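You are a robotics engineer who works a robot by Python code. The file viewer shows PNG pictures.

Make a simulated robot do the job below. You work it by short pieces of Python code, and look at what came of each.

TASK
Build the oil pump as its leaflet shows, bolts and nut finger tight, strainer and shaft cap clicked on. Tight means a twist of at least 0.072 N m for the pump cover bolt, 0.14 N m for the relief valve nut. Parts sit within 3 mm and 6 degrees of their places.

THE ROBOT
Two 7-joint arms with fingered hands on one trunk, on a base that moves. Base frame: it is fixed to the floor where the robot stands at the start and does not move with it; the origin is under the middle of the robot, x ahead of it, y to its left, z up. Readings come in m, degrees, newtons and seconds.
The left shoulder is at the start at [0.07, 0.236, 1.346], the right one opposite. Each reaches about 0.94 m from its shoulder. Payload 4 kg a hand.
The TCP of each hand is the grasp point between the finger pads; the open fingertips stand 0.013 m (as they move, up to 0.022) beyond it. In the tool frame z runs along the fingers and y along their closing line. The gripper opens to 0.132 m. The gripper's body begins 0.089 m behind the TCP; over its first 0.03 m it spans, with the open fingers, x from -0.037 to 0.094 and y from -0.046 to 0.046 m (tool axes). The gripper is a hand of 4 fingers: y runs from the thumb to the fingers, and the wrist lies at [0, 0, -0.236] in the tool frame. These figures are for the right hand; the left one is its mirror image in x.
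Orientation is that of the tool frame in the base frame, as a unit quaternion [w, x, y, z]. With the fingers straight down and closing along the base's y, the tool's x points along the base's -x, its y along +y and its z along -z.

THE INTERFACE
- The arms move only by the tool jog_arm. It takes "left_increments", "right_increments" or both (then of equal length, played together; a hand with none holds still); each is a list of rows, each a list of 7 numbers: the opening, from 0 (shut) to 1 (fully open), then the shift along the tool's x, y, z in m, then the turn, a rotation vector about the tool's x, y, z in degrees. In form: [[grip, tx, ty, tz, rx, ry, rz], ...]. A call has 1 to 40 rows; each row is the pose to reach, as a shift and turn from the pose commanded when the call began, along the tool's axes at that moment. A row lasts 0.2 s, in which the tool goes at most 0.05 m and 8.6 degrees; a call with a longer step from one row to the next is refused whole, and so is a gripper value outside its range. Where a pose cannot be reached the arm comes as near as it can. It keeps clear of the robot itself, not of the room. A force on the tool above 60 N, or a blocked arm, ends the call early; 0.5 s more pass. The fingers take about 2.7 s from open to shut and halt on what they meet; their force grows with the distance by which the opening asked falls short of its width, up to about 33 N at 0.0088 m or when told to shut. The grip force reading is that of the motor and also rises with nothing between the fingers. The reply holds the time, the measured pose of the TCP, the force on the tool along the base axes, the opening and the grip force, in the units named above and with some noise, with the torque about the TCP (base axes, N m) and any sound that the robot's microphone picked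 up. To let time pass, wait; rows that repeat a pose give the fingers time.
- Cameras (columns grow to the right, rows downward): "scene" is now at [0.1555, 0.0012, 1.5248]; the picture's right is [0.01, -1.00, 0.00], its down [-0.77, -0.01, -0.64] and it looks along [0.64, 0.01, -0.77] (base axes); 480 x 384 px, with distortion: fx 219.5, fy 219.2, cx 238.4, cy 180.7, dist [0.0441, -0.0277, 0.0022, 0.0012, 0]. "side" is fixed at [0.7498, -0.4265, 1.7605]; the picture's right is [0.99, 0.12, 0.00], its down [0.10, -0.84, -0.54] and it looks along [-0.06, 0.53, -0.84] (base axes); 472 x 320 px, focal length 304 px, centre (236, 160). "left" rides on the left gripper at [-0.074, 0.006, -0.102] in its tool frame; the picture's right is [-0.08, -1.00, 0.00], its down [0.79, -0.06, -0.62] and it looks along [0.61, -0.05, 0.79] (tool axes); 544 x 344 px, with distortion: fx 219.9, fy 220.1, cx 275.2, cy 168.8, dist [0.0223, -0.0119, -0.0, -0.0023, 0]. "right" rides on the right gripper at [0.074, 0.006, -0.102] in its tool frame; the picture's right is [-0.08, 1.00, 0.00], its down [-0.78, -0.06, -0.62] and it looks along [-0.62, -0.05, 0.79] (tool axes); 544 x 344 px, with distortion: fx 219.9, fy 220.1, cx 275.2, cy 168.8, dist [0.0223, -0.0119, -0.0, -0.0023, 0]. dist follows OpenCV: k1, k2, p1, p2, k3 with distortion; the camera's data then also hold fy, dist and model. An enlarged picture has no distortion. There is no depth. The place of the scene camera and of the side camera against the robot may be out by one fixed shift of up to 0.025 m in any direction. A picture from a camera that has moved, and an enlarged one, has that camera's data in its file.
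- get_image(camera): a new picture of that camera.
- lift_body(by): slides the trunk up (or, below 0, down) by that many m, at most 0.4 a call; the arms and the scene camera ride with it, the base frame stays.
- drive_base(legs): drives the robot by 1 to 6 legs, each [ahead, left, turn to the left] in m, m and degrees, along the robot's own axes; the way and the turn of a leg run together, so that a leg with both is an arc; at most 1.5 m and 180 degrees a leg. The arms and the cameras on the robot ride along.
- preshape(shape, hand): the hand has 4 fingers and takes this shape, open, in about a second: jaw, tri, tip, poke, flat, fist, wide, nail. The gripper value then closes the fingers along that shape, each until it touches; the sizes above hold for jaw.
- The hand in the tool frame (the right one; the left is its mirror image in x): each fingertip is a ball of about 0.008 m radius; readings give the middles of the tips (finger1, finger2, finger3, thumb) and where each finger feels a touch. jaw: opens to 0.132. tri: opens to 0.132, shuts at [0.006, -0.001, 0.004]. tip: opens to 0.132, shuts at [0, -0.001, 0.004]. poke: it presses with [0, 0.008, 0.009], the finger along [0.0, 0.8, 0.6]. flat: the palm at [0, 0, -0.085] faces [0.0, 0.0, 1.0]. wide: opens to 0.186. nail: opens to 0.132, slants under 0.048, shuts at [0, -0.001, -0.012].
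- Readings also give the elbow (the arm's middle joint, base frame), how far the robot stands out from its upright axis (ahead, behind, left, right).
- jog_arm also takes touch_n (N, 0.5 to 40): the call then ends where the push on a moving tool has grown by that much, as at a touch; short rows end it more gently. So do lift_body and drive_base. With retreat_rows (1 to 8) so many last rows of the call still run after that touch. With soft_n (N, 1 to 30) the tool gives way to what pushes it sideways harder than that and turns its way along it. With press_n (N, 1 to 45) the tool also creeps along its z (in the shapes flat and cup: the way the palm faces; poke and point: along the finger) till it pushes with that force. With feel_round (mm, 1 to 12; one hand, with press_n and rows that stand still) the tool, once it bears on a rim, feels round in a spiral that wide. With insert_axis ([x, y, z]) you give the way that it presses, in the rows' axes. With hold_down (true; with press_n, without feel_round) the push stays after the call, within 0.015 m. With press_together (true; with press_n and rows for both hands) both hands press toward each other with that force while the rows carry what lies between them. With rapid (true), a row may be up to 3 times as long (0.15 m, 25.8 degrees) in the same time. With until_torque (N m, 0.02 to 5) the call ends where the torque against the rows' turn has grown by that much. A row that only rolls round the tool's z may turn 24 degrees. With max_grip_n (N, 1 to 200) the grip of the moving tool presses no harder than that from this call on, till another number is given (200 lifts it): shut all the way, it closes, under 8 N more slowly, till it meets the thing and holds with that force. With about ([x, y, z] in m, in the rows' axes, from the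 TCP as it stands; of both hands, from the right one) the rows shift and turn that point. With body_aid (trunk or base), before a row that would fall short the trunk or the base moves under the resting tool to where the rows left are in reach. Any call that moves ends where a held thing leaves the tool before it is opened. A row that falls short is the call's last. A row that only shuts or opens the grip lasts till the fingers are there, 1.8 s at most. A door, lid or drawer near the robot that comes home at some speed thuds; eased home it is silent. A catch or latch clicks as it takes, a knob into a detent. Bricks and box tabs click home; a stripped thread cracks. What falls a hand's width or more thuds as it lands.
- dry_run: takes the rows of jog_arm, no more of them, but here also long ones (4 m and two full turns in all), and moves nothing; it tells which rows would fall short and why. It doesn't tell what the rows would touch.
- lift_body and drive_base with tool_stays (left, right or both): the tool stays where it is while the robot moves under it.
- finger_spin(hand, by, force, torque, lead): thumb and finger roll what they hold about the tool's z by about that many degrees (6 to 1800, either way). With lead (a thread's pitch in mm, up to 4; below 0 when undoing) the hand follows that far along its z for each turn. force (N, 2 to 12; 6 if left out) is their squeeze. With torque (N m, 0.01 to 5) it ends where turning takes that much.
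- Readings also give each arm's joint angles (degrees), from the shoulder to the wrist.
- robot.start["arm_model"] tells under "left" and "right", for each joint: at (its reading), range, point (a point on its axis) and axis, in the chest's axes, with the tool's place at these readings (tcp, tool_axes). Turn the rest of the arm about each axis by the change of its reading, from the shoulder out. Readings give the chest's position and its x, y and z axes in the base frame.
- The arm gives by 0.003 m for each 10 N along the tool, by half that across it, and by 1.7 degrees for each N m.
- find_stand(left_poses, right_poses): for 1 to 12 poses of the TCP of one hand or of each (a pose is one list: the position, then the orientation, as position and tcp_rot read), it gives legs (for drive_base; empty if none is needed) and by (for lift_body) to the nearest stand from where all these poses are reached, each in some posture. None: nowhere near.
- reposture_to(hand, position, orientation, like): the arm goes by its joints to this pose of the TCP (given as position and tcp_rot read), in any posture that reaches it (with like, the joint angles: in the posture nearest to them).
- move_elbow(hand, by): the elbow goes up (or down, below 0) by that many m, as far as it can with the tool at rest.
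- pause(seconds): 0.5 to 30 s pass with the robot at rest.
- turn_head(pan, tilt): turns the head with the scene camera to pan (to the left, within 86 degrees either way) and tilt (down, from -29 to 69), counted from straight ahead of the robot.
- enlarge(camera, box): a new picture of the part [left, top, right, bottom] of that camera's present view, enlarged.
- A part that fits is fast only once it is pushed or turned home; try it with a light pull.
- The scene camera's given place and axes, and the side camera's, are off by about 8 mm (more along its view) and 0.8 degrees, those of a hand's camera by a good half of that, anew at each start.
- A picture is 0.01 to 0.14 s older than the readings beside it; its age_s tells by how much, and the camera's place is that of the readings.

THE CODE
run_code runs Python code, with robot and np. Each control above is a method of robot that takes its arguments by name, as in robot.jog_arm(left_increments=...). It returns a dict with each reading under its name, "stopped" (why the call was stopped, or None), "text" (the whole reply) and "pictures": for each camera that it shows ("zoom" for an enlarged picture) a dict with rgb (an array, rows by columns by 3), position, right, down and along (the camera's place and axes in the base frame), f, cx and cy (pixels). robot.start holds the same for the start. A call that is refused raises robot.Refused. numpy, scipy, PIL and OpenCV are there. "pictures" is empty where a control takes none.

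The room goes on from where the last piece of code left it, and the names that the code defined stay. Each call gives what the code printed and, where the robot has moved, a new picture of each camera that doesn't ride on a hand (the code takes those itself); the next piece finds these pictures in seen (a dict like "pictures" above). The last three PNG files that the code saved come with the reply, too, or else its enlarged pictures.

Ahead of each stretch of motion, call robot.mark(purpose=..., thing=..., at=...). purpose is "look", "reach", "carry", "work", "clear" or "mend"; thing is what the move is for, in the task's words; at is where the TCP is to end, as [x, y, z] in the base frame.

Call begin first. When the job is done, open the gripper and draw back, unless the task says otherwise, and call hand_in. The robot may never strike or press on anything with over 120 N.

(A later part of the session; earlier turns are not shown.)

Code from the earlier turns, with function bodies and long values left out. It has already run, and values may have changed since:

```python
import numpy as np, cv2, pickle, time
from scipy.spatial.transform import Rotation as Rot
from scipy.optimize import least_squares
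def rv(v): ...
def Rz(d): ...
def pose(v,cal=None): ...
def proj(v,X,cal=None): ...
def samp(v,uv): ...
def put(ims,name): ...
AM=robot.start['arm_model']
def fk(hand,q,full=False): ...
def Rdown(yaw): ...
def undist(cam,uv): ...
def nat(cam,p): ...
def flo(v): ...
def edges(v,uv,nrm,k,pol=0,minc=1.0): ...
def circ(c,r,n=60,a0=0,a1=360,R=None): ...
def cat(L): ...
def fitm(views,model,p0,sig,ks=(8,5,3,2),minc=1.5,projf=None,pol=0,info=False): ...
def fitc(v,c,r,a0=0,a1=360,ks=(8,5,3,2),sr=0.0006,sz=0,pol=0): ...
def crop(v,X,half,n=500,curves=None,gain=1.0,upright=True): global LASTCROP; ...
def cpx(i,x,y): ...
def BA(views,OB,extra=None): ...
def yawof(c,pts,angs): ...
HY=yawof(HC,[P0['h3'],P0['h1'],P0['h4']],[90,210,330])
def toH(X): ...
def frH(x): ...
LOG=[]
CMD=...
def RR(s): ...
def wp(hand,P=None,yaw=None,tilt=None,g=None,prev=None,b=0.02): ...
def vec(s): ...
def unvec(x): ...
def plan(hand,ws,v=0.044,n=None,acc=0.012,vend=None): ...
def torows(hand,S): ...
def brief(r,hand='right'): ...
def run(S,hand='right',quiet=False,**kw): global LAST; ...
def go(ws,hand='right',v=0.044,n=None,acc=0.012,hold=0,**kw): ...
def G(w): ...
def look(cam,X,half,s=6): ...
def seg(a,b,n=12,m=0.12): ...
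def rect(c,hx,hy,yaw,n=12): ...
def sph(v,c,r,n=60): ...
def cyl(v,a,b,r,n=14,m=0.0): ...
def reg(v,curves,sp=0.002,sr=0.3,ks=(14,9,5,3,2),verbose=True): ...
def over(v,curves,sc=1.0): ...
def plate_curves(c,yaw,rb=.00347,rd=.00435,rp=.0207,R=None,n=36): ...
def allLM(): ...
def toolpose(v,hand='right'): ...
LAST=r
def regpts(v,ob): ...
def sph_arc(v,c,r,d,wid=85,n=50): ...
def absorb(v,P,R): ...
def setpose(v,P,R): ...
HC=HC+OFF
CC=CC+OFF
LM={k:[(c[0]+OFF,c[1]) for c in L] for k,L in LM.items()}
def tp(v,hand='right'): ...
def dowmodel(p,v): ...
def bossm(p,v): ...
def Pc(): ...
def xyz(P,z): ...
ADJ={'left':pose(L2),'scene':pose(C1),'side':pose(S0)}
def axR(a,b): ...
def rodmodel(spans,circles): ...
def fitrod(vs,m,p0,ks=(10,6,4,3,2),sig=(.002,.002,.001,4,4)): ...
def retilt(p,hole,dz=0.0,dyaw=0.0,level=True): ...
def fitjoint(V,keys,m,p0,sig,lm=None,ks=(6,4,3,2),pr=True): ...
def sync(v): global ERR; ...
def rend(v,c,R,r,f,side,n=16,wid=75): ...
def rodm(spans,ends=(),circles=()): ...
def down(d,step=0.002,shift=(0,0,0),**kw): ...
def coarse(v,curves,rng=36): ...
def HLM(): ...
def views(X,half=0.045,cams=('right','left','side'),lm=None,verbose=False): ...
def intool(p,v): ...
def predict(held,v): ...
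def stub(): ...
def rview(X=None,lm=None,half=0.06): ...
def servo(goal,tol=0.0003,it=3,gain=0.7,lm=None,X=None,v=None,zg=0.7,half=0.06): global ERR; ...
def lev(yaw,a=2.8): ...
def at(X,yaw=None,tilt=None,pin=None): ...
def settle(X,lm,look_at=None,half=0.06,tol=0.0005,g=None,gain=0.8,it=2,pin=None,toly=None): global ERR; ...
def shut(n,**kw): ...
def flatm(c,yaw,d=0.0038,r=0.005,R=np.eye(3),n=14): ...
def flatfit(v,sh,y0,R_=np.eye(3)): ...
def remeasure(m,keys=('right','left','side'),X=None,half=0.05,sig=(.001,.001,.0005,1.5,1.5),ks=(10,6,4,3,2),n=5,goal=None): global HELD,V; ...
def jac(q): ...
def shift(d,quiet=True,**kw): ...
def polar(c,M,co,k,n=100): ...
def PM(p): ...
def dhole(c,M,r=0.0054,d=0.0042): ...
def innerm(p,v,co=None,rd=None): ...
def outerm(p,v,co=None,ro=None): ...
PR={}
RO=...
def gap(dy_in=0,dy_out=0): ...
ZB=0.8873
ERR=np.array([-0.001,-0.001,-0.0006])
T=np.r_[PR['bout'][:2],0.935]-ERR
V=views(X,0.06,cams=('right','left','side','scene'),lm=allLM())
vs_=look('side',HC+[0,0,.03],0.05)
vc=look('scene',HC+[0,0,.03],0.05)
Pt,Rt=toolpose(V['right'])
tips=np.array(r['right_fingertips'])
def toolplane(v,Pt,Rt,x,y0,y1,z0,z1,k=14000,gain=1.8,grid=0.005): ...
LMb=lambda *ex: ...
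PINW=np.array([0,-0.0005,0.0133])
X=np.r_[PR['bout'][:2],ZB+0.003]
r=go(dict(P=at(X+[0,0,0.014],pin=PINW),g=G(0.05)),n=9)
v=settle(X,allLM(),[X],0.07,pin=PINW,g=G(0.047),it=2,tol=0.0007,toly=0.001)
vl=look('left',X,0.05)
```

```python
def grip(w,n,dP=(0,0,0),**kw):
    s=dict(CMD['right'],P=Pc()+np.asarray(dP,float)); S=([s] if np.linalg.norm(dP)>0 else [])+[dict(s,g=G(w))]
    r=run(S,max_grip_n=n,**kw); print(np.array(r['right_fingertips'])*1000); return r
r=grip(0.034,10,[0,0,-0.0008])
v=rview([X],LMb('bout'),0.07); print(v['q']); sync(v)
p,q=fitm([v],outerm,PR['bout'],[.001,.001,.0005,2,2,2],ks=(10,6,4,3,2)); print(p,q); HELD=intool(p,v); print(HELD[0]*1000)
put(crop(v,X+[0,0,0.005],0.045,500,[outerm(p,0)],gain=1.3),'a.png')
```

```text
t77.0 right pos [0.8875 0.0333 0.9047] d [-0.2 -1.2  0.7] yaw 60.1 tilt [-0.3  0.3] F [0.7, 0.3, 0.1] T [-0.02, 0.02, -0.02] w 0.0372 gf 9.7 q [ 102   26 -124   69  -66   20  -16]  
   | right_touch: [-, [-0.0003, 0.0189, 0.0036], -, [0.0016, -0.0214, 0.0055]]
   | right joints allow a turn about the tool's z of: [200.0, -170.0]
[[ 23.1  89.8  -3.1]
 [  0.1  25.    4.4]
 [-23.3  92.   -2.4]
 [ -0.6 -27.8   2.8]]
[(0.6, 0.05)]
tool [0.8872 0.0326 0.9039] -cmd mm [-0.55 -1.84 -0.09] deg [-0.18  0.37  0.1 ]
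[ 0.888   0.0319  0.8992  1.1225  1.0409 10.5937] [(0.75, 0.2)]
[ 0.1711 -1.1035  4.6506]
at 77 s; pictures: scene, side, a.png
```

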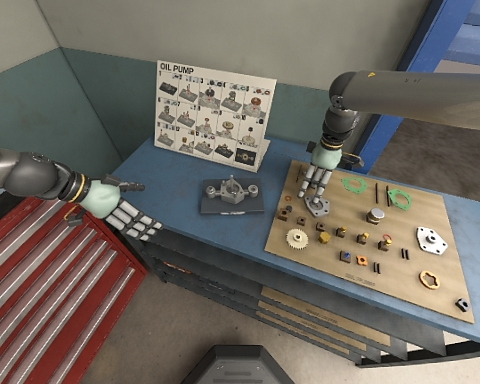

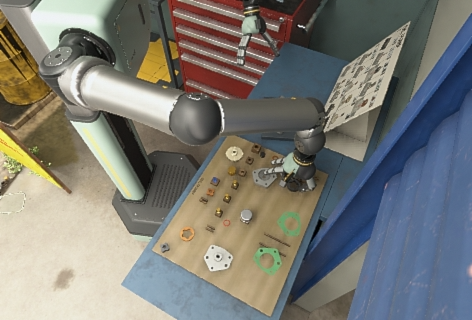

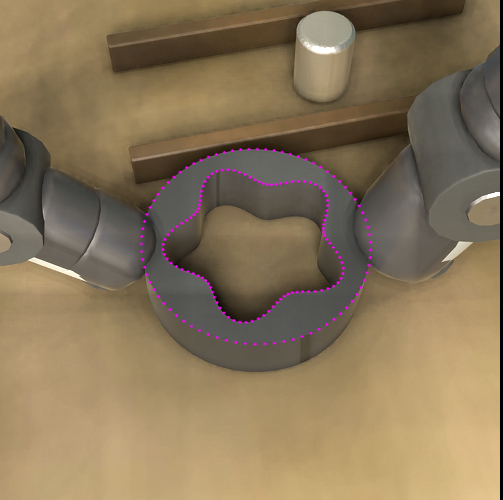

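```python
lib = r'''
def wrap(a,m=360): return (a+m/2)%m-m/2
def aim(goal,gyaw=None,sym=360,level=True,yaw=None):
    """commanded state that brings the held thing's origin to goal, level, its yaw at gyaw"""
    s=CMD['right']; Rt=RR(s); Pt=s['P']+ERR
    Rt=EROT@Rt; R=Rt@HELD[1]; ax=R[:,2]; k=np.cross(ax,[0,0,1]); n=np.linalg.norm(k)
    Rl=rv(k/n*np.arcsin(n)) if (level and n>1e-9) else np.eye(3); M=Rl@R; y=np.degrees(np.arctan2(M[1,0],M[0,0]))
    dy=0 if gyaw is None else wrap(gyaw-y,sym)
    if yaw is not None:
        dy=yaw-s['yaw'] if gyaw is None else dy+sym*np.round((yaw-s['yaw']-dy)/sym)
    Rn=Rz(dy)@Rl@RR(s); ny=s['yaw']+dy
    return dict(P=np.asarray(goal)-EROT@Rn@HELD[0]-ERR,yaw=ny,tilt=np.degrees(Rot.from_matrix(Rn@Rdown(ny).T).as_rotvec()))
EROT=np.eye(3)
def sync(v,pr=True):
    global ERR,EROT
    Pt,Rt=toolpose(v); ERR=Pt-CMD['right']['P']; EROT=Rt@RR(CMD['right']).T
    if pr: print('tool',Pt,'ERR',np.round(ERR*1000,2),np.round(np.degrees(Rot.from_matrix(EROT).as_rotvec()),2))
ERRH=np.array([-0.0003,-0.0005,-0.0008])
def carry(w,zc,b1=0.03,b2=0.015,acc=0.009,**kw):
    return go([dict(P=xyz(Pc(),zc),b=b1),dict(w,P=xyz(w['P'],zc),b=b2),dict(P=w['P'])],acc=acc,**kw)
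'''
open('lib15.py','w').write(lib); exec(lib)
sync(v); ERR=ERRH.copy()
PK=frH([.0022,0,0])
w=aim(frH([.001,0,0.012+0.0116]),HY+180,72,level=False); print(w)
robot.mark(purpose='carry',thing='black outer rotor',at=list(w['P']-[0,0,0.015]))
r=carry(w,1.03,b2=0.012); print(np.array(r['right_fingertips'])*1000)
X=HC+[0,0,0.02]
def outer3(t):
    def m(p,v):
        M=PM(p); P,_=pose(v); w=(P-p[:3])@M; a=np.degrees(np.arctan2(w[1],w[0]))
        return cat([outerm(p,v),circ(p[:3]-M[:,2]*t,RO,30,a-65,a+65,M)])
    return m
mO=outer3(0.0116); S6=(.001,.001,.0007,2,2,2)
p=remeasure(mO,X=X,sig=S6,n=6,goal=PK+[0,0,0.0116]); print('yaw off',wrap(p[5]-HY-180,72))
put([crop(v,X,0.04,520,[mO(p,v)],1.3) for v in V.values()],'a.png')
```

```text
tool [0.8872 0.0326 0.9039] ERR [-0.55 -1.84 -0.09] [-0.18  0.37  0.1 ]
{'P': array([0.8319, 0.3073, 0.9541]), 'yaw': np.float64(69.61645658331456), 'tilt': array([ 0.,  0., -0.])}
t80.6 right pos [0.8316 0.3082 0.952 ] d [-0.3  0.9 -2.1] yaw 69.8 tilt [0.1 0.1] F [0.3, 0.2, -0.2] T [0.01, -0.03, 0.0] w 0.0363 gf 9.1 q [ 106   -1 -119   72  -66   25    4]  
   | right_touch: [-, [0.0003, 0.0189, 0.0049], -, [0.0013, -0.0209, 0.0046]]
   | right joints allow a turn about the tool's z of: [170.0, -190.0]
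[[ 22.9  78.2   3.3]
 [ -0.7  24.9   4.9]
 [-23.1  78.4   3.3]
 [ -0.4 -26.6   3. ]]
reg right [ 0.61 -0.52 -0.58] [-0.09  0.01 -0.1 ] [(0.28, 0.43)] 342 sd [0.22 0.14 0.1 ] [0.05 0.09 0.04]
fit [0.8332 0.3066 0.9462] [ 0.68  0.68 20.38] [(0.4, 0.32), (0.44, 0.33), (0.57, 0.19)] sd [0.04 0.04 0.04] [0.13 0.14 0.2 ]
tool [0.8325 0.3071 0.9508] ERR [ 0.63 -0.3  -3.25] [-0.09  0.09  0.08]
slip [-0.29  0.06  0.02] [-0.46 -0.33  0.16] | off [0.64 1.46 9.53]
yaw off 0.16083478998022827
at 81 s; pictures: scene, side, a.png
```

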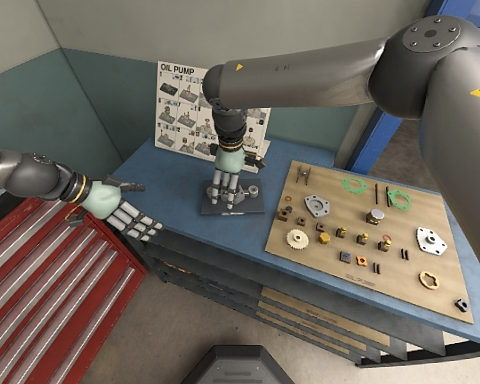

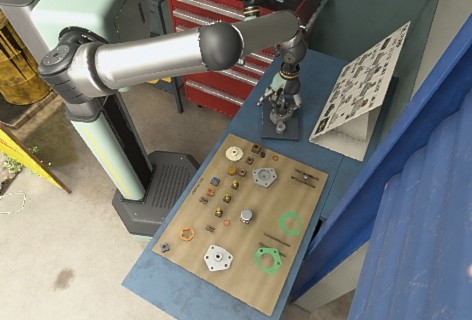

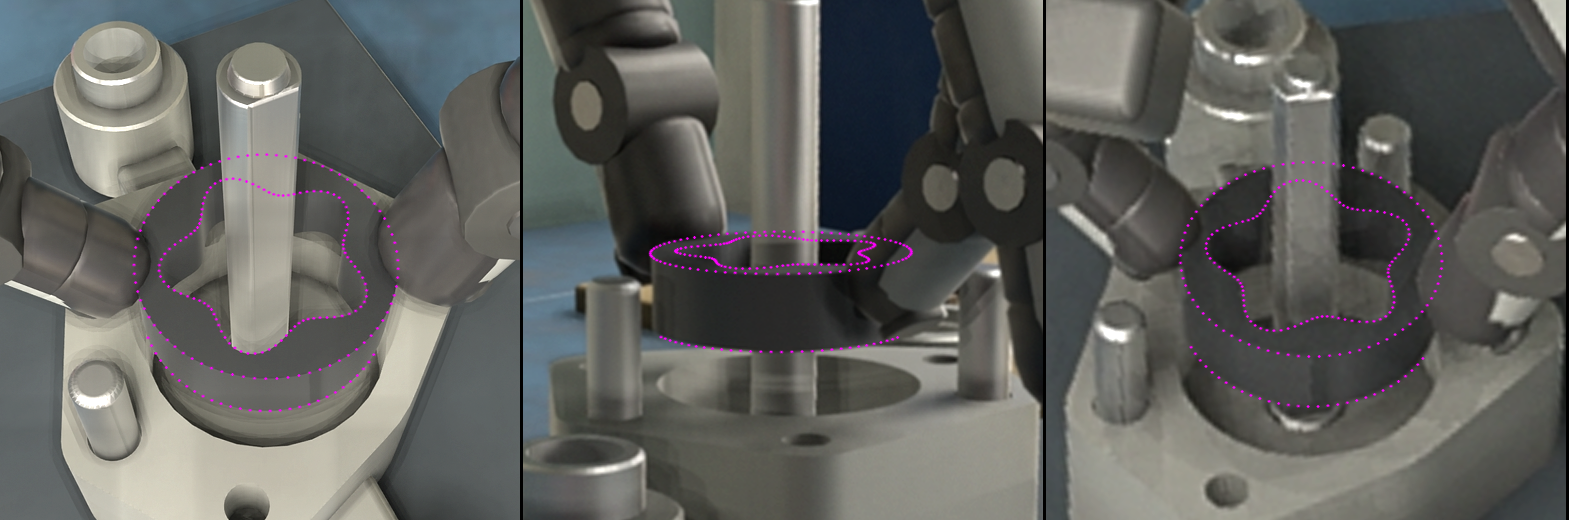

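```python
lib = r'''
def approach(goal,m,p,heights,keys=('right','left','side'),tol=0.0004,extra=2,sig=None,gain=0.9,X=None,n=6,half=0.05):
    """descend in stages towards goal, centring on the way"""
    hs=list(heights); k=0
    while hs:
        h=hs.pop(0); e=np.asarray(goal)+[0,0,h]-p[:3]
        d=e*[gain,gain,1.0]; go(dict(P=Pc()+d),acc=0.003,hold=1 if np.linalg.norm(d)<0.002 else 0,quiet=True)
        p=remeasure(m,keys,X=X if X is not None else np.asarray(goal)+[0,0,0.01],half=half,sig=sig or ((.0005,.0005,.0005,1,1,1)[:n]),ks=(6,4,3,2),n=n,goal=goal)
        if not hs and np.linalg.norm((p[:3]-goal)[:2])>tol and k<extra: hs=[h]; k+=1
    return p
'''
open('lib16.py','w').write(lib); exec(lib)
_views=views
def remeasure(m,keys=('right','left','side'),X=None,half=0.05,sig=(.001,.001,.0005,1.5,1.5),ks=(10,6,4,3,2),n=5,goal=None,lm=None):
    global HELD,V
    import io,contextlib
    with contextlib.redirect_stdout(io.StringIO()) as f:
        V=views(X,half,cams=keys); p=predict(HELD,V['right'])[:n]; p1=p.copy()
        p=fitjoint(V,keys,m,p,sig,ks=ks); sync(V['right']); HELD=intool(p,V['right'])
    q=[l for l in f.getvalue().split('\n') if l.startswith('fit')][0]; q=q[q.index('[('):q.index(')]')+2]
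    print('off',np.round((p[:3]-(HC if goal is None else goal))*1000,2),'ang',np.round(p[3:],2),'| slip',np.round((p[:3]-p1[:3])*1000,1),np.round(p[3:]-p1[3:],1),'ERR',np.round(ERR*1000,1),q,'w',LAST['right_grip_width']); return p
goal=PK+[0,0,0.0116]
p=approach(goal,mO,p,[0.005,0.0015])
put([crop(v,X-[0,0,.01],0.035,480,[mO(p,v)],1.3) for v in V.values()],'a.png')
```

```text
off [-0.25 -0.66  6.92] ang [ 0.71  0.73 20.48] | slip [-0.  0.  0.] [-0.1  0.   0. ] ERR [ 0.3 -1.1 -1.3] [(0.42, 0.3), (0.5, 0.21), (0.51, 0.53)] w 0.0363
off [-0.93  1.26  2.45] ang [ 0.72  0.78 20.48] | slip [ 0.   0.1 -0.1] [-0. -0.  0.] ERR [-0.6  0.2 -0.3] [(0.42, 0.25), (0.45, 0.21), (0.58, 0.36)] w 0.0363
off [ 0.26 -1.17  1.44] ang [ 0.72  0.78 20.46] | slip [-0.  -0.   0.1] [-0.1 -0.  -0. ] ERR [-0.2 -1.1 -0.4] [(0.4, 0.28), (0.5, 0.27), (0.6, 0.39)] w 0.0363
off [ 0.45 -0.14  2.22] ang [ 0.83  0.83 20.37] | slip [-0.  -0.   0.1] [ 0.   0.  -0.1] ERR [ 0.2 -1.1  0.3] [(0.45, 0.29), (0.46, 0.28), (0.25, 0.75)] w 0.0363
at 84 s; pictures: scene, side, a.png
```

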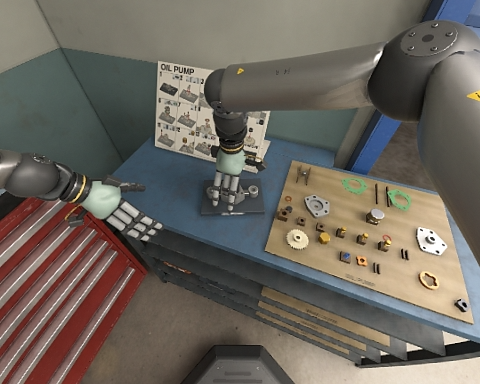

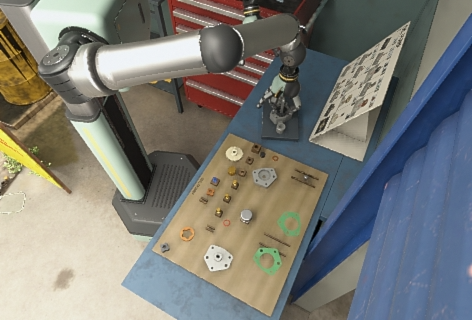

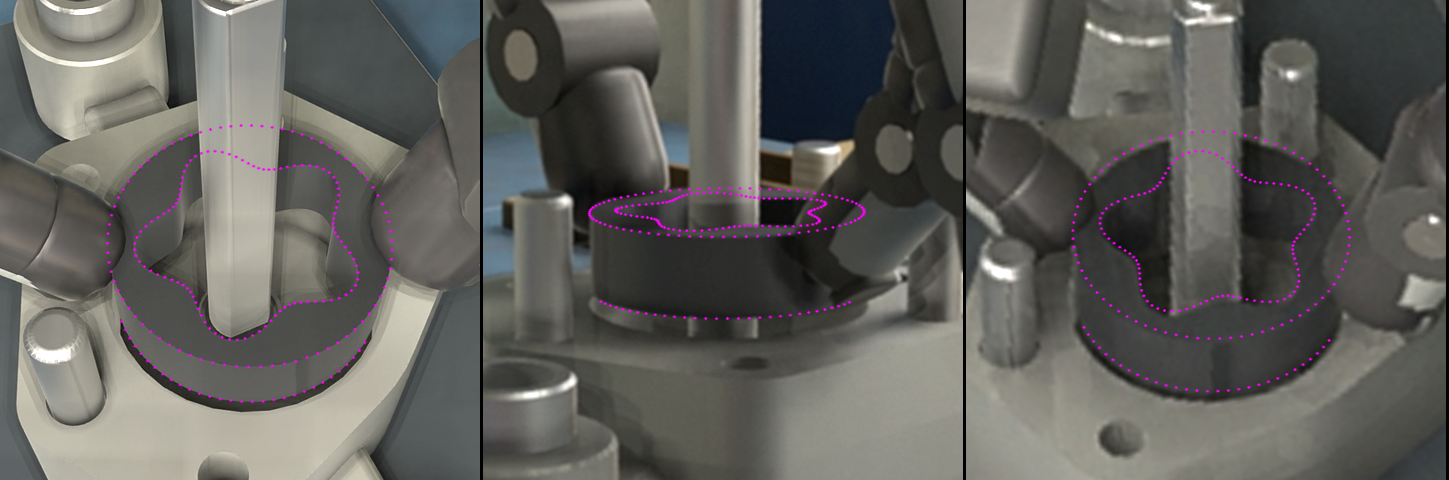

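```python
p=remeasure(mO,X=X,sig=(.0005,.0005,.0005,1,1,1),n=6,goal=goal)
r=robot.pause(seconds=0.6); brief(r)
p=remeasure(mO,X=X,sig=(.0005,.0005,.0005,1,1,1),n=6,goal=goal)
for h,s_,r_ in LOG[-5:]: print(r_['time_s'],r_['right_joint angles'],r_['right_position'],s_['P'])
print(r['right_joint angles']); stub()
```

```text
off [ 0.44 -0.12  2.19] ang [ 0.84  0.76 20.46] | slip [ 0.   0.  -0.1] [-0.  -0.1  0.1] ERR [ 0.2 -1.1  0.3] [(0.41, 0.31), (0.47, 0.26), (0.28, 0.73)] w 0.0363
t84.8 right pos [0.8315 0.3061 0.9439] d [-0.6 -0.4  0.7] yaw 69.8 tilt [0.1 0.1] F [0.2, 0.2, -0.6] T [0.0, -0.03, 0.0] w 0.0363 gf 9.1 q [ 106   -1 -119   72  -66   24    4]  
   | left_mean force: [-0.31, -0.11, -0.36]
   | right_mean force: [-0.05, -0.21, -0.65]
   | right_touch: [-, [0.0004, 0.0191, 0.0048], -, [0.0018, -0.0199, 0.0051]]
off [ 0.52 -0.02  2.42] ang [ 0.75  0.79 20.52] | slip [-0.  -0.   0.1] [-0.1  0.   0.1] ERR [ 0.2 -1.   0.5] [(0.45, 0.27), (0.41, 0.35), (0.5, 0.18)] w 0.0363
80.6 [106.4, -1.1, -119.2, 71.7, -66.5, 24.6, 4.0] [0.8316, 0.3082, 0.952] [0.8319 0.3073 0.9541]
82.2 [106.2, -0.7, -119.2, 72.2, -66.4, 24.2, 4.1] [0.8304, 0.3045, 0.9489] [0.8313 0.306  0.9496]
83.0 [105.7, -0.9, -119.3, 72.0, -66.2, 23.9, 4.2] [0.83, 0.307, 0.9443] [0.8315 0.3066 0.9441]
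83.7 [105.6, -0.7, -119.4, 71.9, -66.0, 23.8, 4.0] [0.8307, 0.3035, 0.9439] [0.8324 0.3055 0.9432]
84.2 [105.7, -0.9, -119.4, 71.7, -66.1, 23.9, 3.9] [0.8314, 0.3061, 0.9438] [0.8321 0.3065 0.9432]
[105.7, -0.9, -119.4, 71.7, -66.1, 23.9, 3.9]
at 85 s; pictures: scene, side, a.png
```

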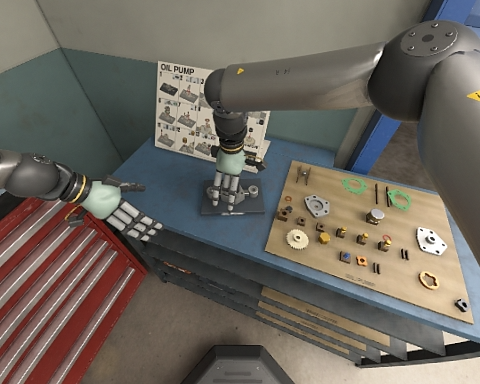

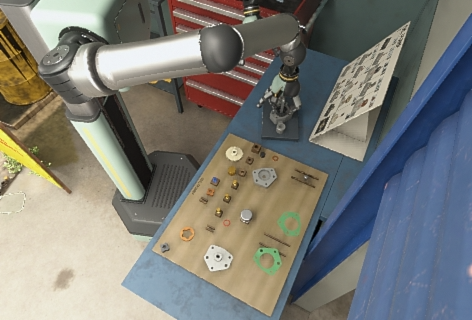

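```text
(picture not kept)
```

```python
r=down(0.0045,step=0.001,shift=[-0.0004,0.0,0],touch_n=2.5)
p=remeasure(mO,X=X,sig=(.0005,.0005,.0005,2,2,1),n=6,goal=goal)
put([crop(v,X-[0,0,.01],0.035,480,[mO(p,v)],1.3) for v in V.values()],'a.png')
```

```text
t86.9 right pos [0.8284 0.3063 0.9419] d [-3.3 -0.2  3.2] yaw 69.8 tilt [0.  0.2] F [-0.2, 0.0, 1.3] T [0.01, 0.01, 0.0] w 0.0357 gf 8.1 q [ 105   -1 -119   72  -66   24    4] STOP: stopped in row 7 (right hand): the force on the tool changed by as much as was asked; the commanded pose now lies on the row's line, as far along as the tool got
   | right_touch: [-, [0.0004, 0.0203, 0.0049], -, [0.0007, -0.0192, 0.0044]]
   | right joints allow a turn about the tool's z of: [170.0, -190.0]
   | stopped in row 7 (right hand): the force on the tool changed by as much as was asked; the commanded pose now lies on the row's line, as far along as the tool got
off [-1.16  0.46 -0.08] ang [ 0.06  0.8  20.26] | slip [-0.3 -0.   0.3] [-0.8 -0.1 -0.2] ERR [-0.7 -0.5 -0.5] [(0.46, 0.33), (0.46, 0.21), (0.55, 0.18)] w 0.0357
at 87 s; pictures: scene, side, a.png
```

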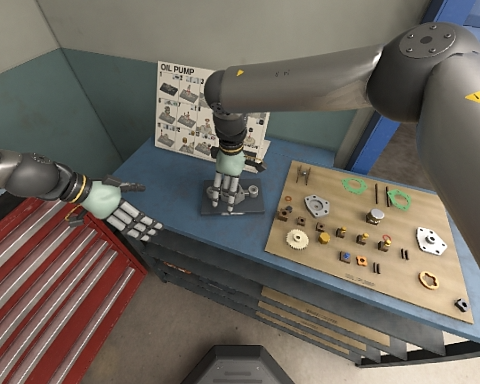

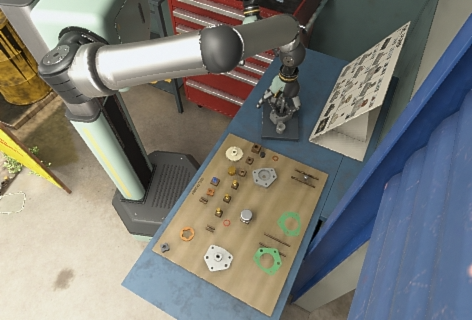

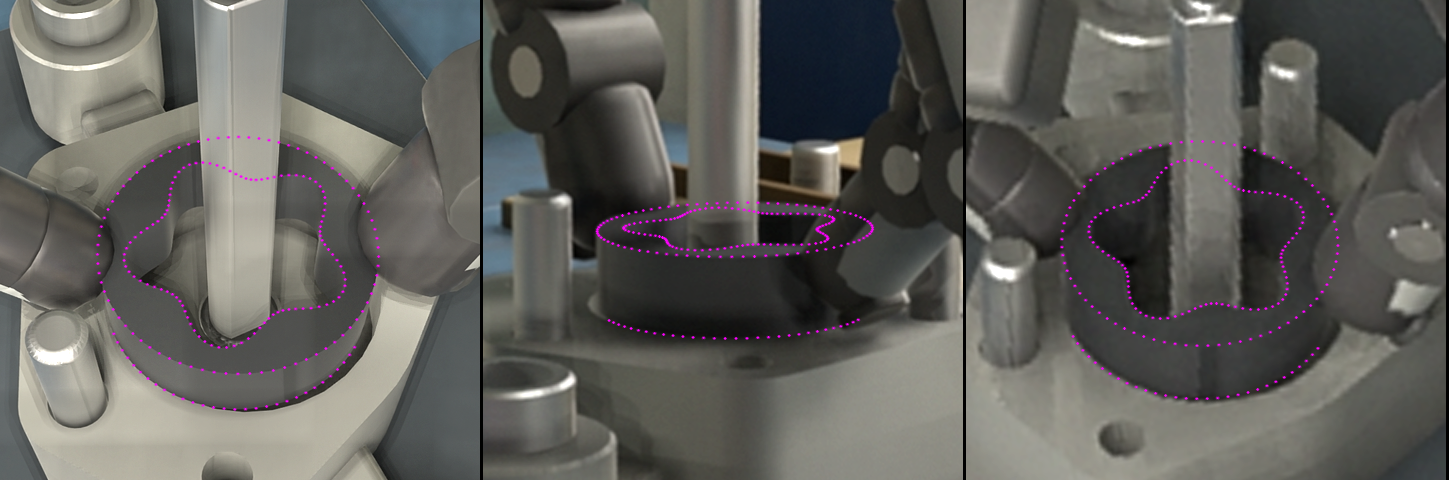

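```python
def slide(d,n=5,hold=3,press=2,dyaw=0,**kw):
    s=CMD['right']; S=[dict(s,P=s['P']+np.asarray(d,float)*(i+1)/n,yaw=s['yaw']+dyaw*(i+1)/n) for i in range(n)]; S+=[S[-1]]*hold
    r=run(S,press_n=press,**kw); CMD['right']['P'][2]=r['right_position'][2]-0.0005; return r
r=slide([0.0012,-0.0004,0],press=2)
p=remeasure(mO,X=X,sig=(.0005,.0005,.0005,2,2,1),n=6,goal=goal)
put([crop(v,X-[0,0,.01],0.035,480,[mO(p,v)],1.3) for v in V.values()],'a.png')
```

```text
t88.6 right pos [0.8285 0.3063 0.9417] d [-4.4  0.2  0.1] yaw 69.8 tilt [0.  0.2] F [-1.7, 0.9, 2.7] T [0.02, 0.05, -0.02] w 0.036 gf 7.8 q [ 105   -1 -119   72  -66   24    4]  
   | left_mean force: [-0.12, -0.29, -0.02]
   | right_mean force: [-0.75, -0.61, 2.3]
   | right_touch: [-, [0.0003, 0.0198, 0.0043], -, [0.0015, -0.0195, 0.005]]
   | right joints allow a turn about the tool's z of: [180.0, -190.0]
off [-1.01  0.48 -0.13] ang [ 0.15  1.1  20.31] | slip [0.1 0.  0.1] [ 0.   0.3 -0. ] ERR [-1.8 -0.1 -0.3] [(0.43, 0.33), (0.47, 0.2), (0.6, 0.18)] w 0.036
at 89 s; pictures: scene, side, a.png
```

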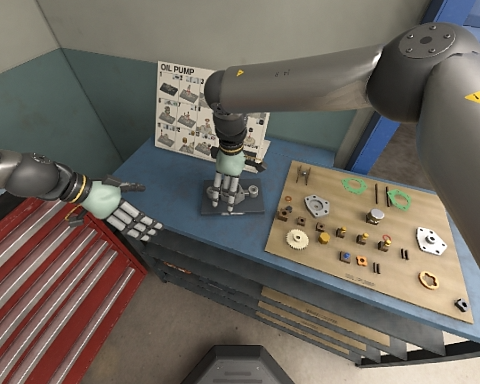

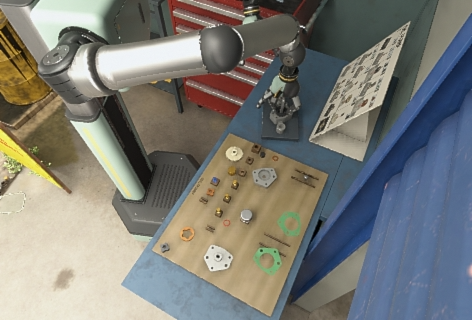

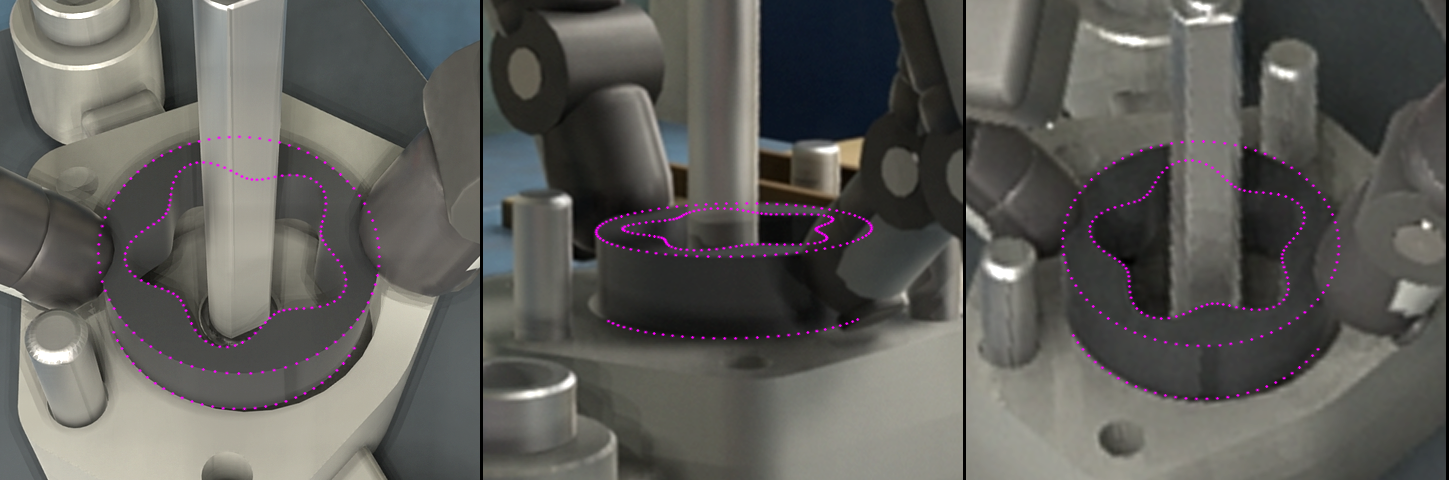

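```python
r=slide([0.0012,-0.0005,0],press=2)
p=remeasure(mO,X=X,sig=(.0005,.0005,.001,2,2,1),n=6,goal=goal)
put([crop(v,X-[0,0,.01],0.035,480,[mO(p,v)],1.3) for v in V.values()],'a.png')
```

```text
t90.4 right pos [0.8314 0.3056 0.9397] d [-2.7 -0.  -1.5] yaw 69.8 tilt [0.  0.2] F [-0.6, -0.7, 0.8] T [0.02, 0.07, 0.01] w 0.036 gf 7.8 q [ 105   -1 -120   71  -66   24    4]  
   | left_mean force: [0.06, 0.22, 0.0]
   | right_mean force: [-0.58, -0.06, 0.55]
   | right_touch: [-, [-0.0005, 0.0205, 0.0068], -, [0.0011, -0.0197, 0.006]]
   | right joints allow a turn about the tool's z of: [180.0, -190.0]
off [ 0.65 -0.09 -2.29] ang [-0.1   0.62 20.26] | slip [ 0.   0.1 -0.4] [-0.4 -0.5 -0.1] ERR [-1.3 -0.2  0. ] [(0.39, 0.25), (0.4, 0.21), (0.52, 0.19)] w 0.036
at 90 s; pictures: scene, side, a.png
```

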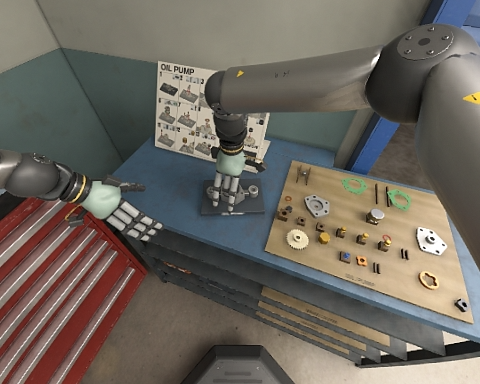

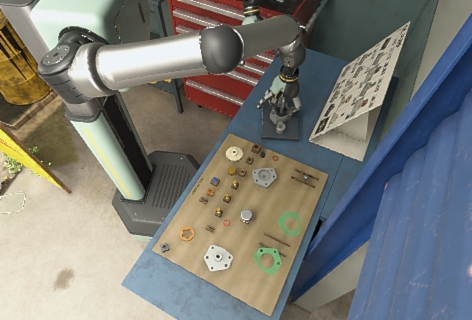

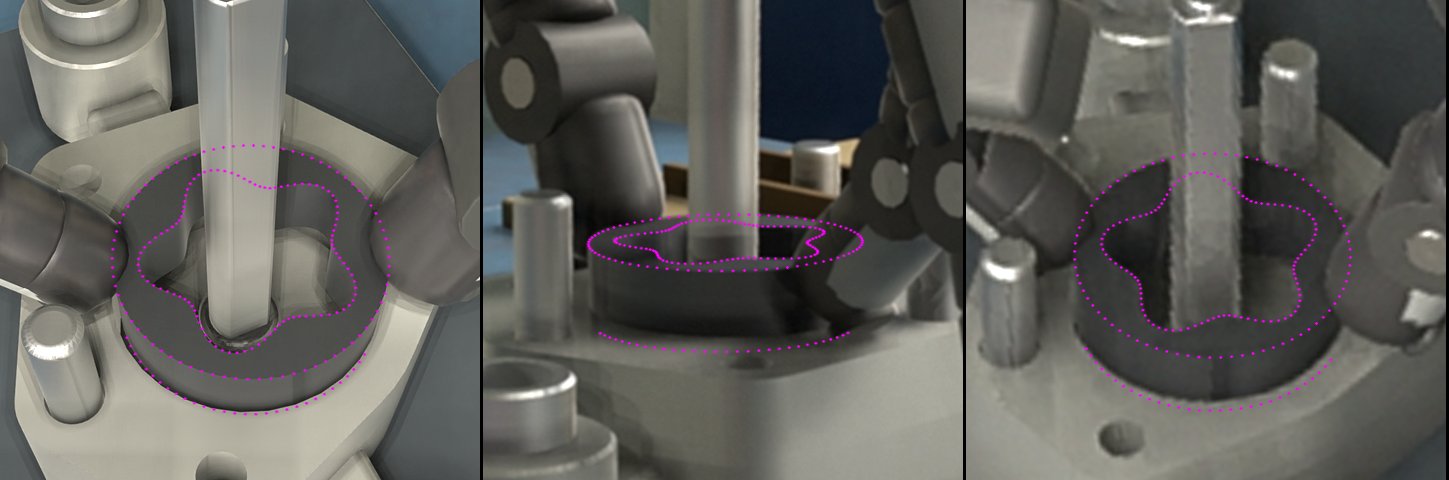

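```python
CMD['right']['P'][2]=toolpose(V['right'])[0][2]+0.0005
robot.mark(purpose='clear',thing='black outer rotor',at=list(xyz(Pc(),1.02)))
r=run([dict(CMD['right'],g=G(0.048))]*2)
V=views(X); pO,q=fitm([V['right'],V['side']],outerm,[*(PK-[0,0,0.0004]),0,0,HY+180],[.0005,.0005,.001,2,2,3],ks=(10,6,4,3,2)); print((pO[:3]-PK)*1000,pO[3:5],wrap(pO[5]-HY-180,72),q)
put([crop(v,HC,0.035,450,[outerm(pO,v)],1.3) for v in V.values()],'a.png')
ERR=np.array([-0.001,-0.001,-0.0006])
Xb=np.r_[PR['bin'][:2],ZB+0.003]; yb=PR['bin'][5]+45+90; T=at(Xb+[0,0,0.016],yb,[0,0,0],PINW); print(yb,T)
Sx=plan('right',[dict(P=xyz(Pc(),1.025),b=0.025),dict(P=xyz(T,0.99),yaw=yb,g=G(0.032),b=0.06),dict(P=T)],acc=0.009)
print(robot.dry_run(right_increments=torows('right',Sx))['text'])
```

```text
t91.8 right pos [0.8317 0.3057 0.9395] d [-2.4  0.1 -0.2] yaw 69.8 tilt [0.  0.2] F [-0.1, -0.2, 2.0] T [0.05, 0.02, 0.01] w 0.049 gf 0.2 q [ 105   -1 -120   71  -66   24    4]  
   | left_mean force: [0.07, -0.08, 0.01]
   | right_mean force: [-0.06, 0.03, 2.26]
   | right_touch: [-, [-0.0005, 0.0324, 0.0138], -, -]
   | right joints allow a turn about the tool's z of: [180.0, -190.0]
reg right [-0.27 -0.83 -1.51] [-0.14 -0.02 -0.05] [(0.37, 0.24)] 333 sd [0.17 0.13 0.1 ] [0.05 0.07 0.03]
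[-0.4165 -0.2956  0.0626] [0.9903 1.6173] -2.5655821184376464 [(0.16, 0.44), (0.3, 0.44)]
29.3645403120005 [ 0.53   -0.2107  0.9202]
right hand would fall short: row 16, 17, 18, 19, 20, 21, 22 (row 16: joint 3, 5 at its end (1 is at the shoulder); short by 0.042 m and 3.0 degrees; another posture of the arm reaches the last pose; with body_aid the robot looks for a place from which the rows are in reach)
right fingertips at the last pose, as now bent (base frame): [[0.47, -0.155, 0.916], [0.513, -0.183, 0.915], [0.51, -0.132, 0.916], [0.545, -0.241, 0.917]]
at 92 s; pictures: scene, side, a.png
```

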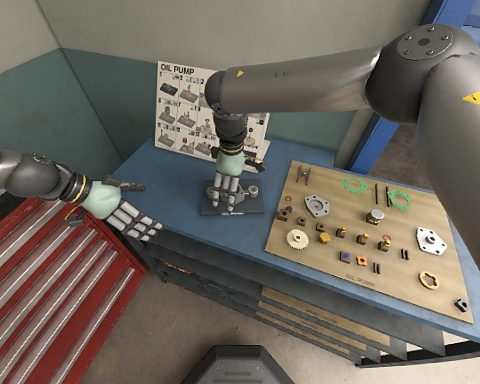

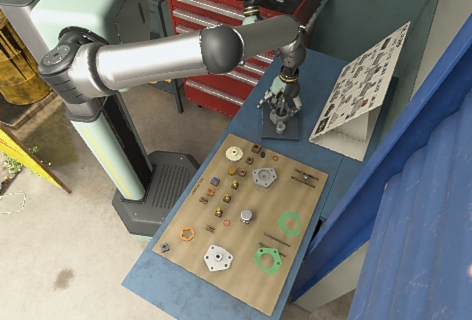

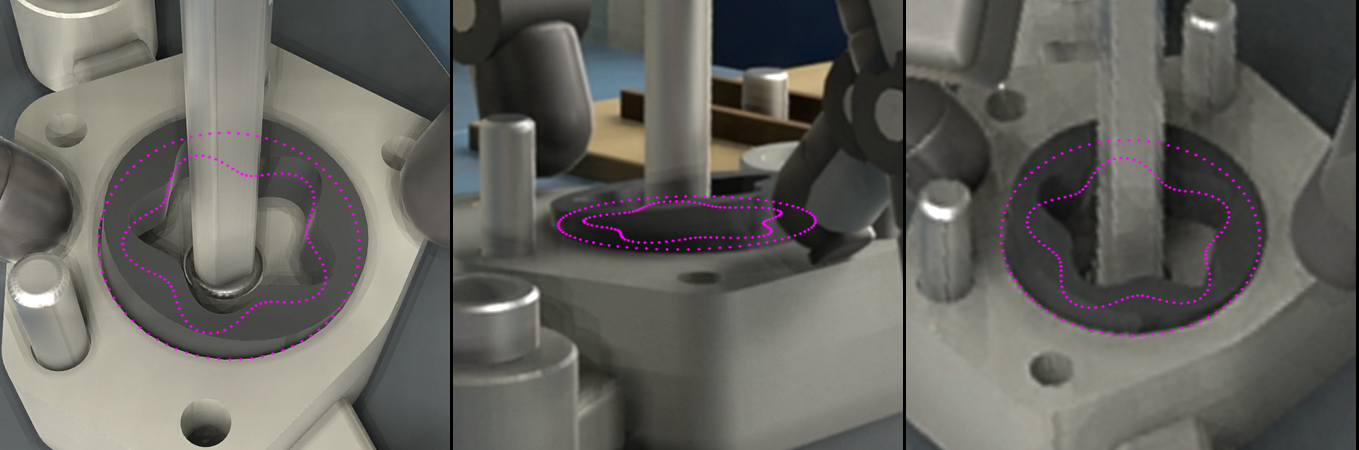

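```python
best=None
for tx,ty,dz in ((0,7,0.003),(3,7,0.003),(-3,7,0.003),(0,8,0.004)):
    p_,q=fitm([V['right'],V['side'],V['left']],outerm,[*(PK+[0.0005,0,dz]),tx,ty,HY+180],[.0007,.0007,.001,3,3,3],ks=(10,6,4,3,2)); sc=sum(a for a,b in q)
    if best is None or sc>best[0]: best=(sc,p_,q)
_,pO,q=best; print((pO[:3]-PK)*1000,pO[3:5],wrap(pO[5]-HY-180,72),q)
ax=PM(pO)[:,2]; print('high side direction',np.degrees(np.arctan2(-ax[1],-ax[0])),'tilt',np.degrees(np.arccos(ax[2])))
put([crop(v,HC,0.035,450,[outerm(pO,v)],1.6) for v in V.values()],'a.png'); sync(V['right'])
```

```text
[ 1.0021 -0.2659  4.8481] [2.236  8.0648] -1.0771323546949247 [(0.66, 0.26), (0.63, 0.17), (0.51, 0.19)]
high side direction 164.5039209952619 tilt 8.368985518950197
tool [0.8331 0.3056 0.9391] ERR [-1.05 -0.08 -0.63] [0.01 0.25 0.19]
at 92 s; pictures: a.png
```

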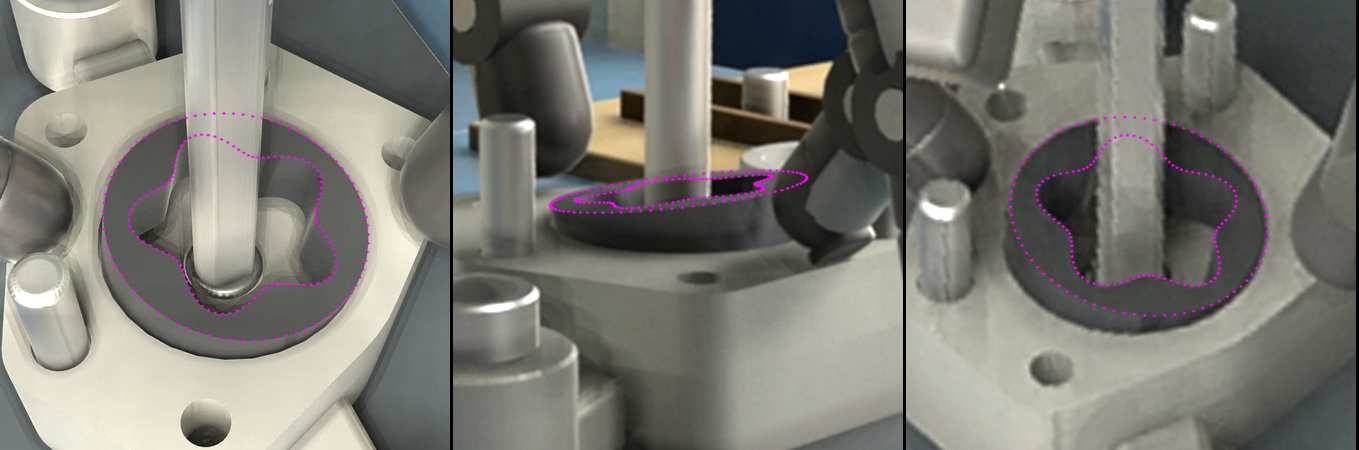

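```python
T=at(PK+[0.0003,0,0.0105],pin=np.array([0,0,0.0133]))
robot.mark(purpose='mend',thing='black outer rotor',at=list(T-[0,0,0.010]))
r=go([dict(P=xyz(Pc(),T[2]),b=0.003),dict(P=T,g=G(0.02))],acc=0.004,hold=1); print(r['right_fingertips'])
r=down(0.0105,step=0.0015,touch_n=4)
V=views(X); sync(V['right'])
pO,q=fitm([V['right'],V['side']],outerm,[*(PK-[0,0,0.0004]),0,0,HY+180],[.0005,.0005,.001,2,2,3],ks=(10,6,4,3,2)); print((pO[:3]-PK)*1000,pO[3:5],wrap(pO[5]-HY-180,72),q)
put([crop(v,HC,0.035,450,[outerm(pO,v)],1.3) for v in V.values()],'a.png')
```

```text
t93.3 right pos [0.8326 0.305  0.9476] d [-1.3 -0.2 -1.9] yaw 69.8 tilt [0.1 0.1] F [0.8, -0.3, 0.7] T [0.03, -0.01, 0.0] w 0.0238 gf 4.5 q [ 106   -1 -119   71  -66   24    4]  
   | right joints allow a turn about the tool's z of: [180.0, -190.0]
[[0.0229, 0.102, -0.012], [-0.0001, 0.0212, 0.0062], [-0.0231, 0.1015, -0.0117], [0.0001, -0.0218, 0.0042]]
t94.9 right pos [0.8325 0.3052 0.94  ] d [-1.4  0.   1. ] yaw 69.8 tilt [ 0. -0.] F [0.4, 0.5, 3.5] T [-0.04, -0.08, 0.02] w 0.0195 gf 0.0 q [ 105   -1 -120   71  -66   24    4]  
   | right_touch: [-, -, -, [-0.0004, -0.0222, 0.0146]]
   | right joints allow a turn about the tool's z of: [180.0, -190.0]
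reg right [ 1.44 -0.99 -0.8 ] [-0.14  0.01  0.01] [(0.27, 0.34)] 331 sd [0.21 0.12 0.11] [0.05 0.09 0.04]
tool [0.8335 0.3053 0.9395] ERR [-0.44  0.08  0.54] [-0.07  0.03  0.17]
[-0.0319 -0.1243  0.0632] [ 1.8643 -0.6906] -1.2984464972407181 [(0.31, 0.38), (0.56, 0.33)]
at 95 s; pictures: scene, side, a.png
```

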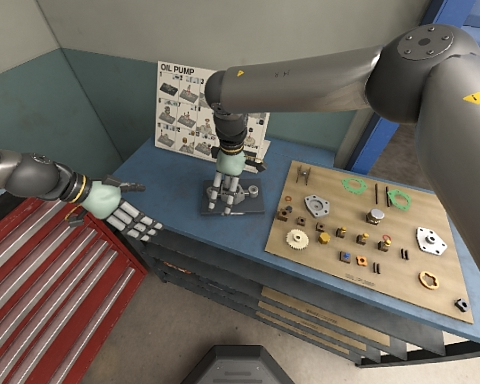

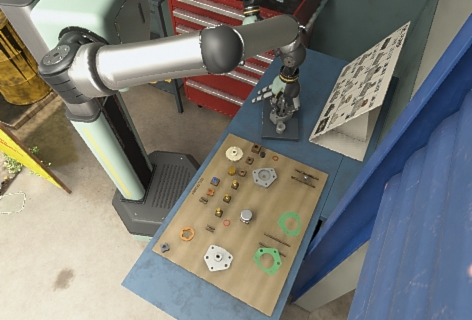

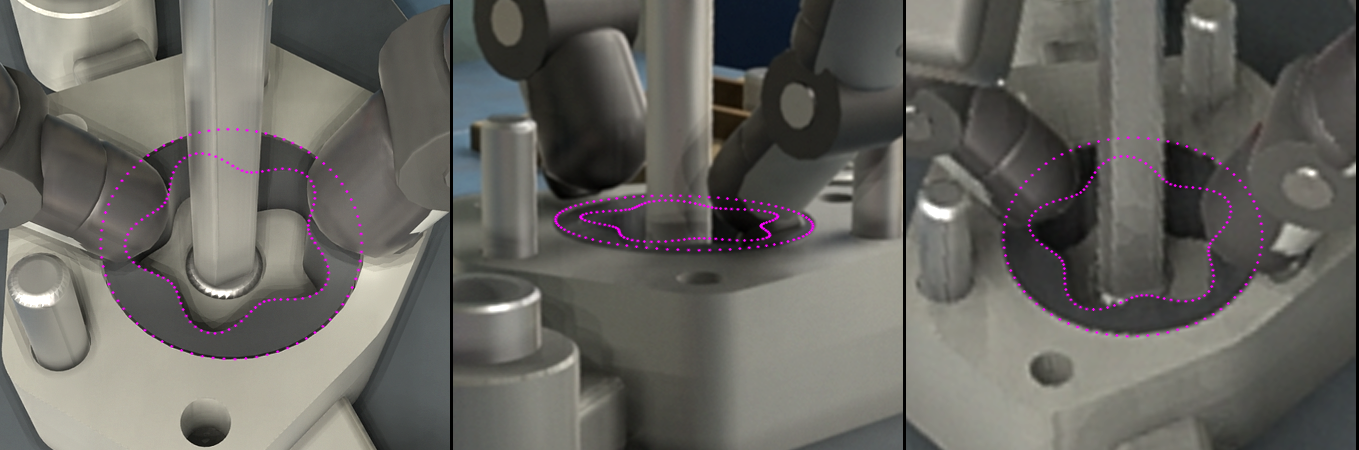

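```python
def dry(ws,**kw):
    S=plan('right',ws,**kw); t=robot.dry_run(right_increments=torows('right',S))['text']; print(len(S),t.split('\n')[0]); return S
ERR=np.array([-0.001,-0.001,-0.0006]); T=at(Xb+[0,0,0.016],yb,[0,0,0],PINW)
up_=dict(P=xyz(Pc(),1.02),b=0.02)
dry([up_,dict(P=[0.72,0.1,0.96],yaw=50,b=0.1),dict(P=xyz(T,0.935),yaw=yb,b=0.03),dict(P=T)],acc=0.009)
dry([up_,dict(P=[0.72,0.1,0.96],yaw=50,b=0.1),dict(P=xyz(T,0.935),yaw=yb,b=0.03),dict(P=T)],acc=0.009,v=0.022)
dry([up_,dict(P=[0.75,-0.15,0.96],yaw=50,b=0.2),dict(P=xyz(T,0.935),yaw=yb,b=0.03),dict(P=T)],acc=0.009)
for ps in (PR['oout'][:2],[0.56,-0.19],PR['oin'][:2],CC[:2],[0.82,-0.21]):
    dry([up_,dict(P=[0.72,0.1,0.96],yaw=50,b=0.1),dict(P=[*ps,0.935],yaw=yb,b=0.03),dict(P=[*ps,0.9])],acc=0.009)
# all postures at the inner rotor
c=np.array(LAST['chest position']); lo,hi=np.array(AM['right']['range']).T
for dz in (0,0.06):
  for q3 in (-140,-125,-110,-95,-80,-60,-40,-20,0):
    def f(x):
        q=np.r_[x[:2],q3,x[2:]]; p_,r_=fk('right',q); return np.r_[(p_-(xyz(T,0.904)-c-[0,0,dz]))*100,Rot.from_matrix(r_@Rdown(yb).T).as_rotvec()*30]
    s=least_squares(f,[100+(q3+120)*0.8*-1,95,120,-75,0,0]); q=np.r_[s.x[:2],q3,s.x[2:]]; print(dz,np.round(q),round(s.cost,3),np.round(fk('right',q,True)[2][3]+c+[0,0,dz],2))
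```

```text
21 right hand would fall short: row 16, 17, 18, 19, 20, 21 (row 16: joint 3, 5 at its end (1 is at the shoulder); short by 0.015 m and 1.0 degrees; another posture of the arm reaches the last pose; with body_aid the robot looks for a place from which the rows are in reach)
34 right hand would fall short: row 28, 29, 30, 31, 32, 33, 34 (row 28: joint 3, 5 at its end (1 is at the shoulder); short by 0.02 m and 1.0 degrees; another posture of the arm reaches the last pose; with body_aid the robot looks for a place from which the rows are in reach)
22 right hand would fall short: row 17, 18, 19, 20, 21, 22 (row 17: joint 3, 5 at its end (1 is at the shoulder); short by 0.006 m and 0.0 degrees; another posture of the arm reaches the last pose; with body_aid the robot looks for a place from which the rows are in reach)
20 right hand would fall short: row 17, 18, 19, 20 (row 17: joint 3, 5 at its end (1 is at the shoulder); short by 0.023 m and 2.0 degrees; another posture of the arm reaches the last pose; with body_aid the robot looks for a place from which the rows are in reach)
21 right hand would fall short: row 17, 18, 19, 20, 21 (row 17: joint 3, 5 at its end (1 is at the shoulder); short by 0.033 m and 2.0 degrees; another posture of the arm reaches the last pose; with body_aid the robot looks for a place from which the rows are in reach)
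17 every row is in reach
20 every row is in reach
20 every row is in reach
0 [ 151.  117. -140.  121. -110.  -16.  -11.] 0.0 [ 0.27 -0.26  1.13]
0 [ 123.  107. -125.  123.  -93.   -9.  -10.] 0.0 [ 0.26 -0.28  1.21]
0 [ 103.  104. -110.  124.  -86.   -7.  -10.] 0.0 [ 0.26 -0.29  1.24]
0 [ 84. 103. -95. 124. -80.  -5.  -9.] 0.0 [ 0.26 -0.29  1.27]
0 [ 65. 104. -80. 125. -75.  -3.  -8.] 0.0 [ 0.27 -0.29  1.29]
0 [ 38. 106. -60. 125. -66.  -1.  -7.] 0.0 [ 0.28 -0.28  1.33]
0 [  3. 118. -40. 127. -46.   3.  -2.] 0.0 [ 0.33 -0.26  1.41]
0 [-11. 113. -20. 123. -57.   3.   3.] 6.68 [ 0.37 -0.27  1.38]
0 [-11.  89.   0. 118. -88.  -5.  -1.] 13.698 [ 0.34 -0.29  1.26]
0.06 [ 128.  108. -140.  118.  -84.  -16.  -15.] 0.0 [ 0.26 -0.28  1.25]
0.06 [ 106.  103. -125.  119.  -75.  -12.  -13.] 0.0 [ 0.27 -0.29  1.3 ]
0.06 [  87.  101. -110.  120.  -70.  -11.  -12.] 0.0 [ 0.28 -0.29  1.32]
0.06 [ 69. 100. -95. 120. -66.  -9. -11.] 0.0 [ 0.29 -0.29  1.33]
0.06 [ 52. 100. -80. 120. -63.  -8. -10.] 0.0 [ 0.29 -0.29  1.35]
0.06 [ 27. 102. -60. 121. -57.  -7.  -9.] 0.0 [ 0.31 -0.29  1.37]
0.06 [ -1. 108. -40. 122. -46.  -4.  -6.] 0.0 [ 0.34 -0.28  1.41]
0.06 [-25. 113. -20. 120. -43.  -2.   1.] 2.858 [ 0.39 -0.27  1.43]
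0.06 [-24.  90.   0. 115. -74. -10.  -5.] 8.143 [ 0.34 -0.29  1.31]
at 95 s; pictures: scene, side
```

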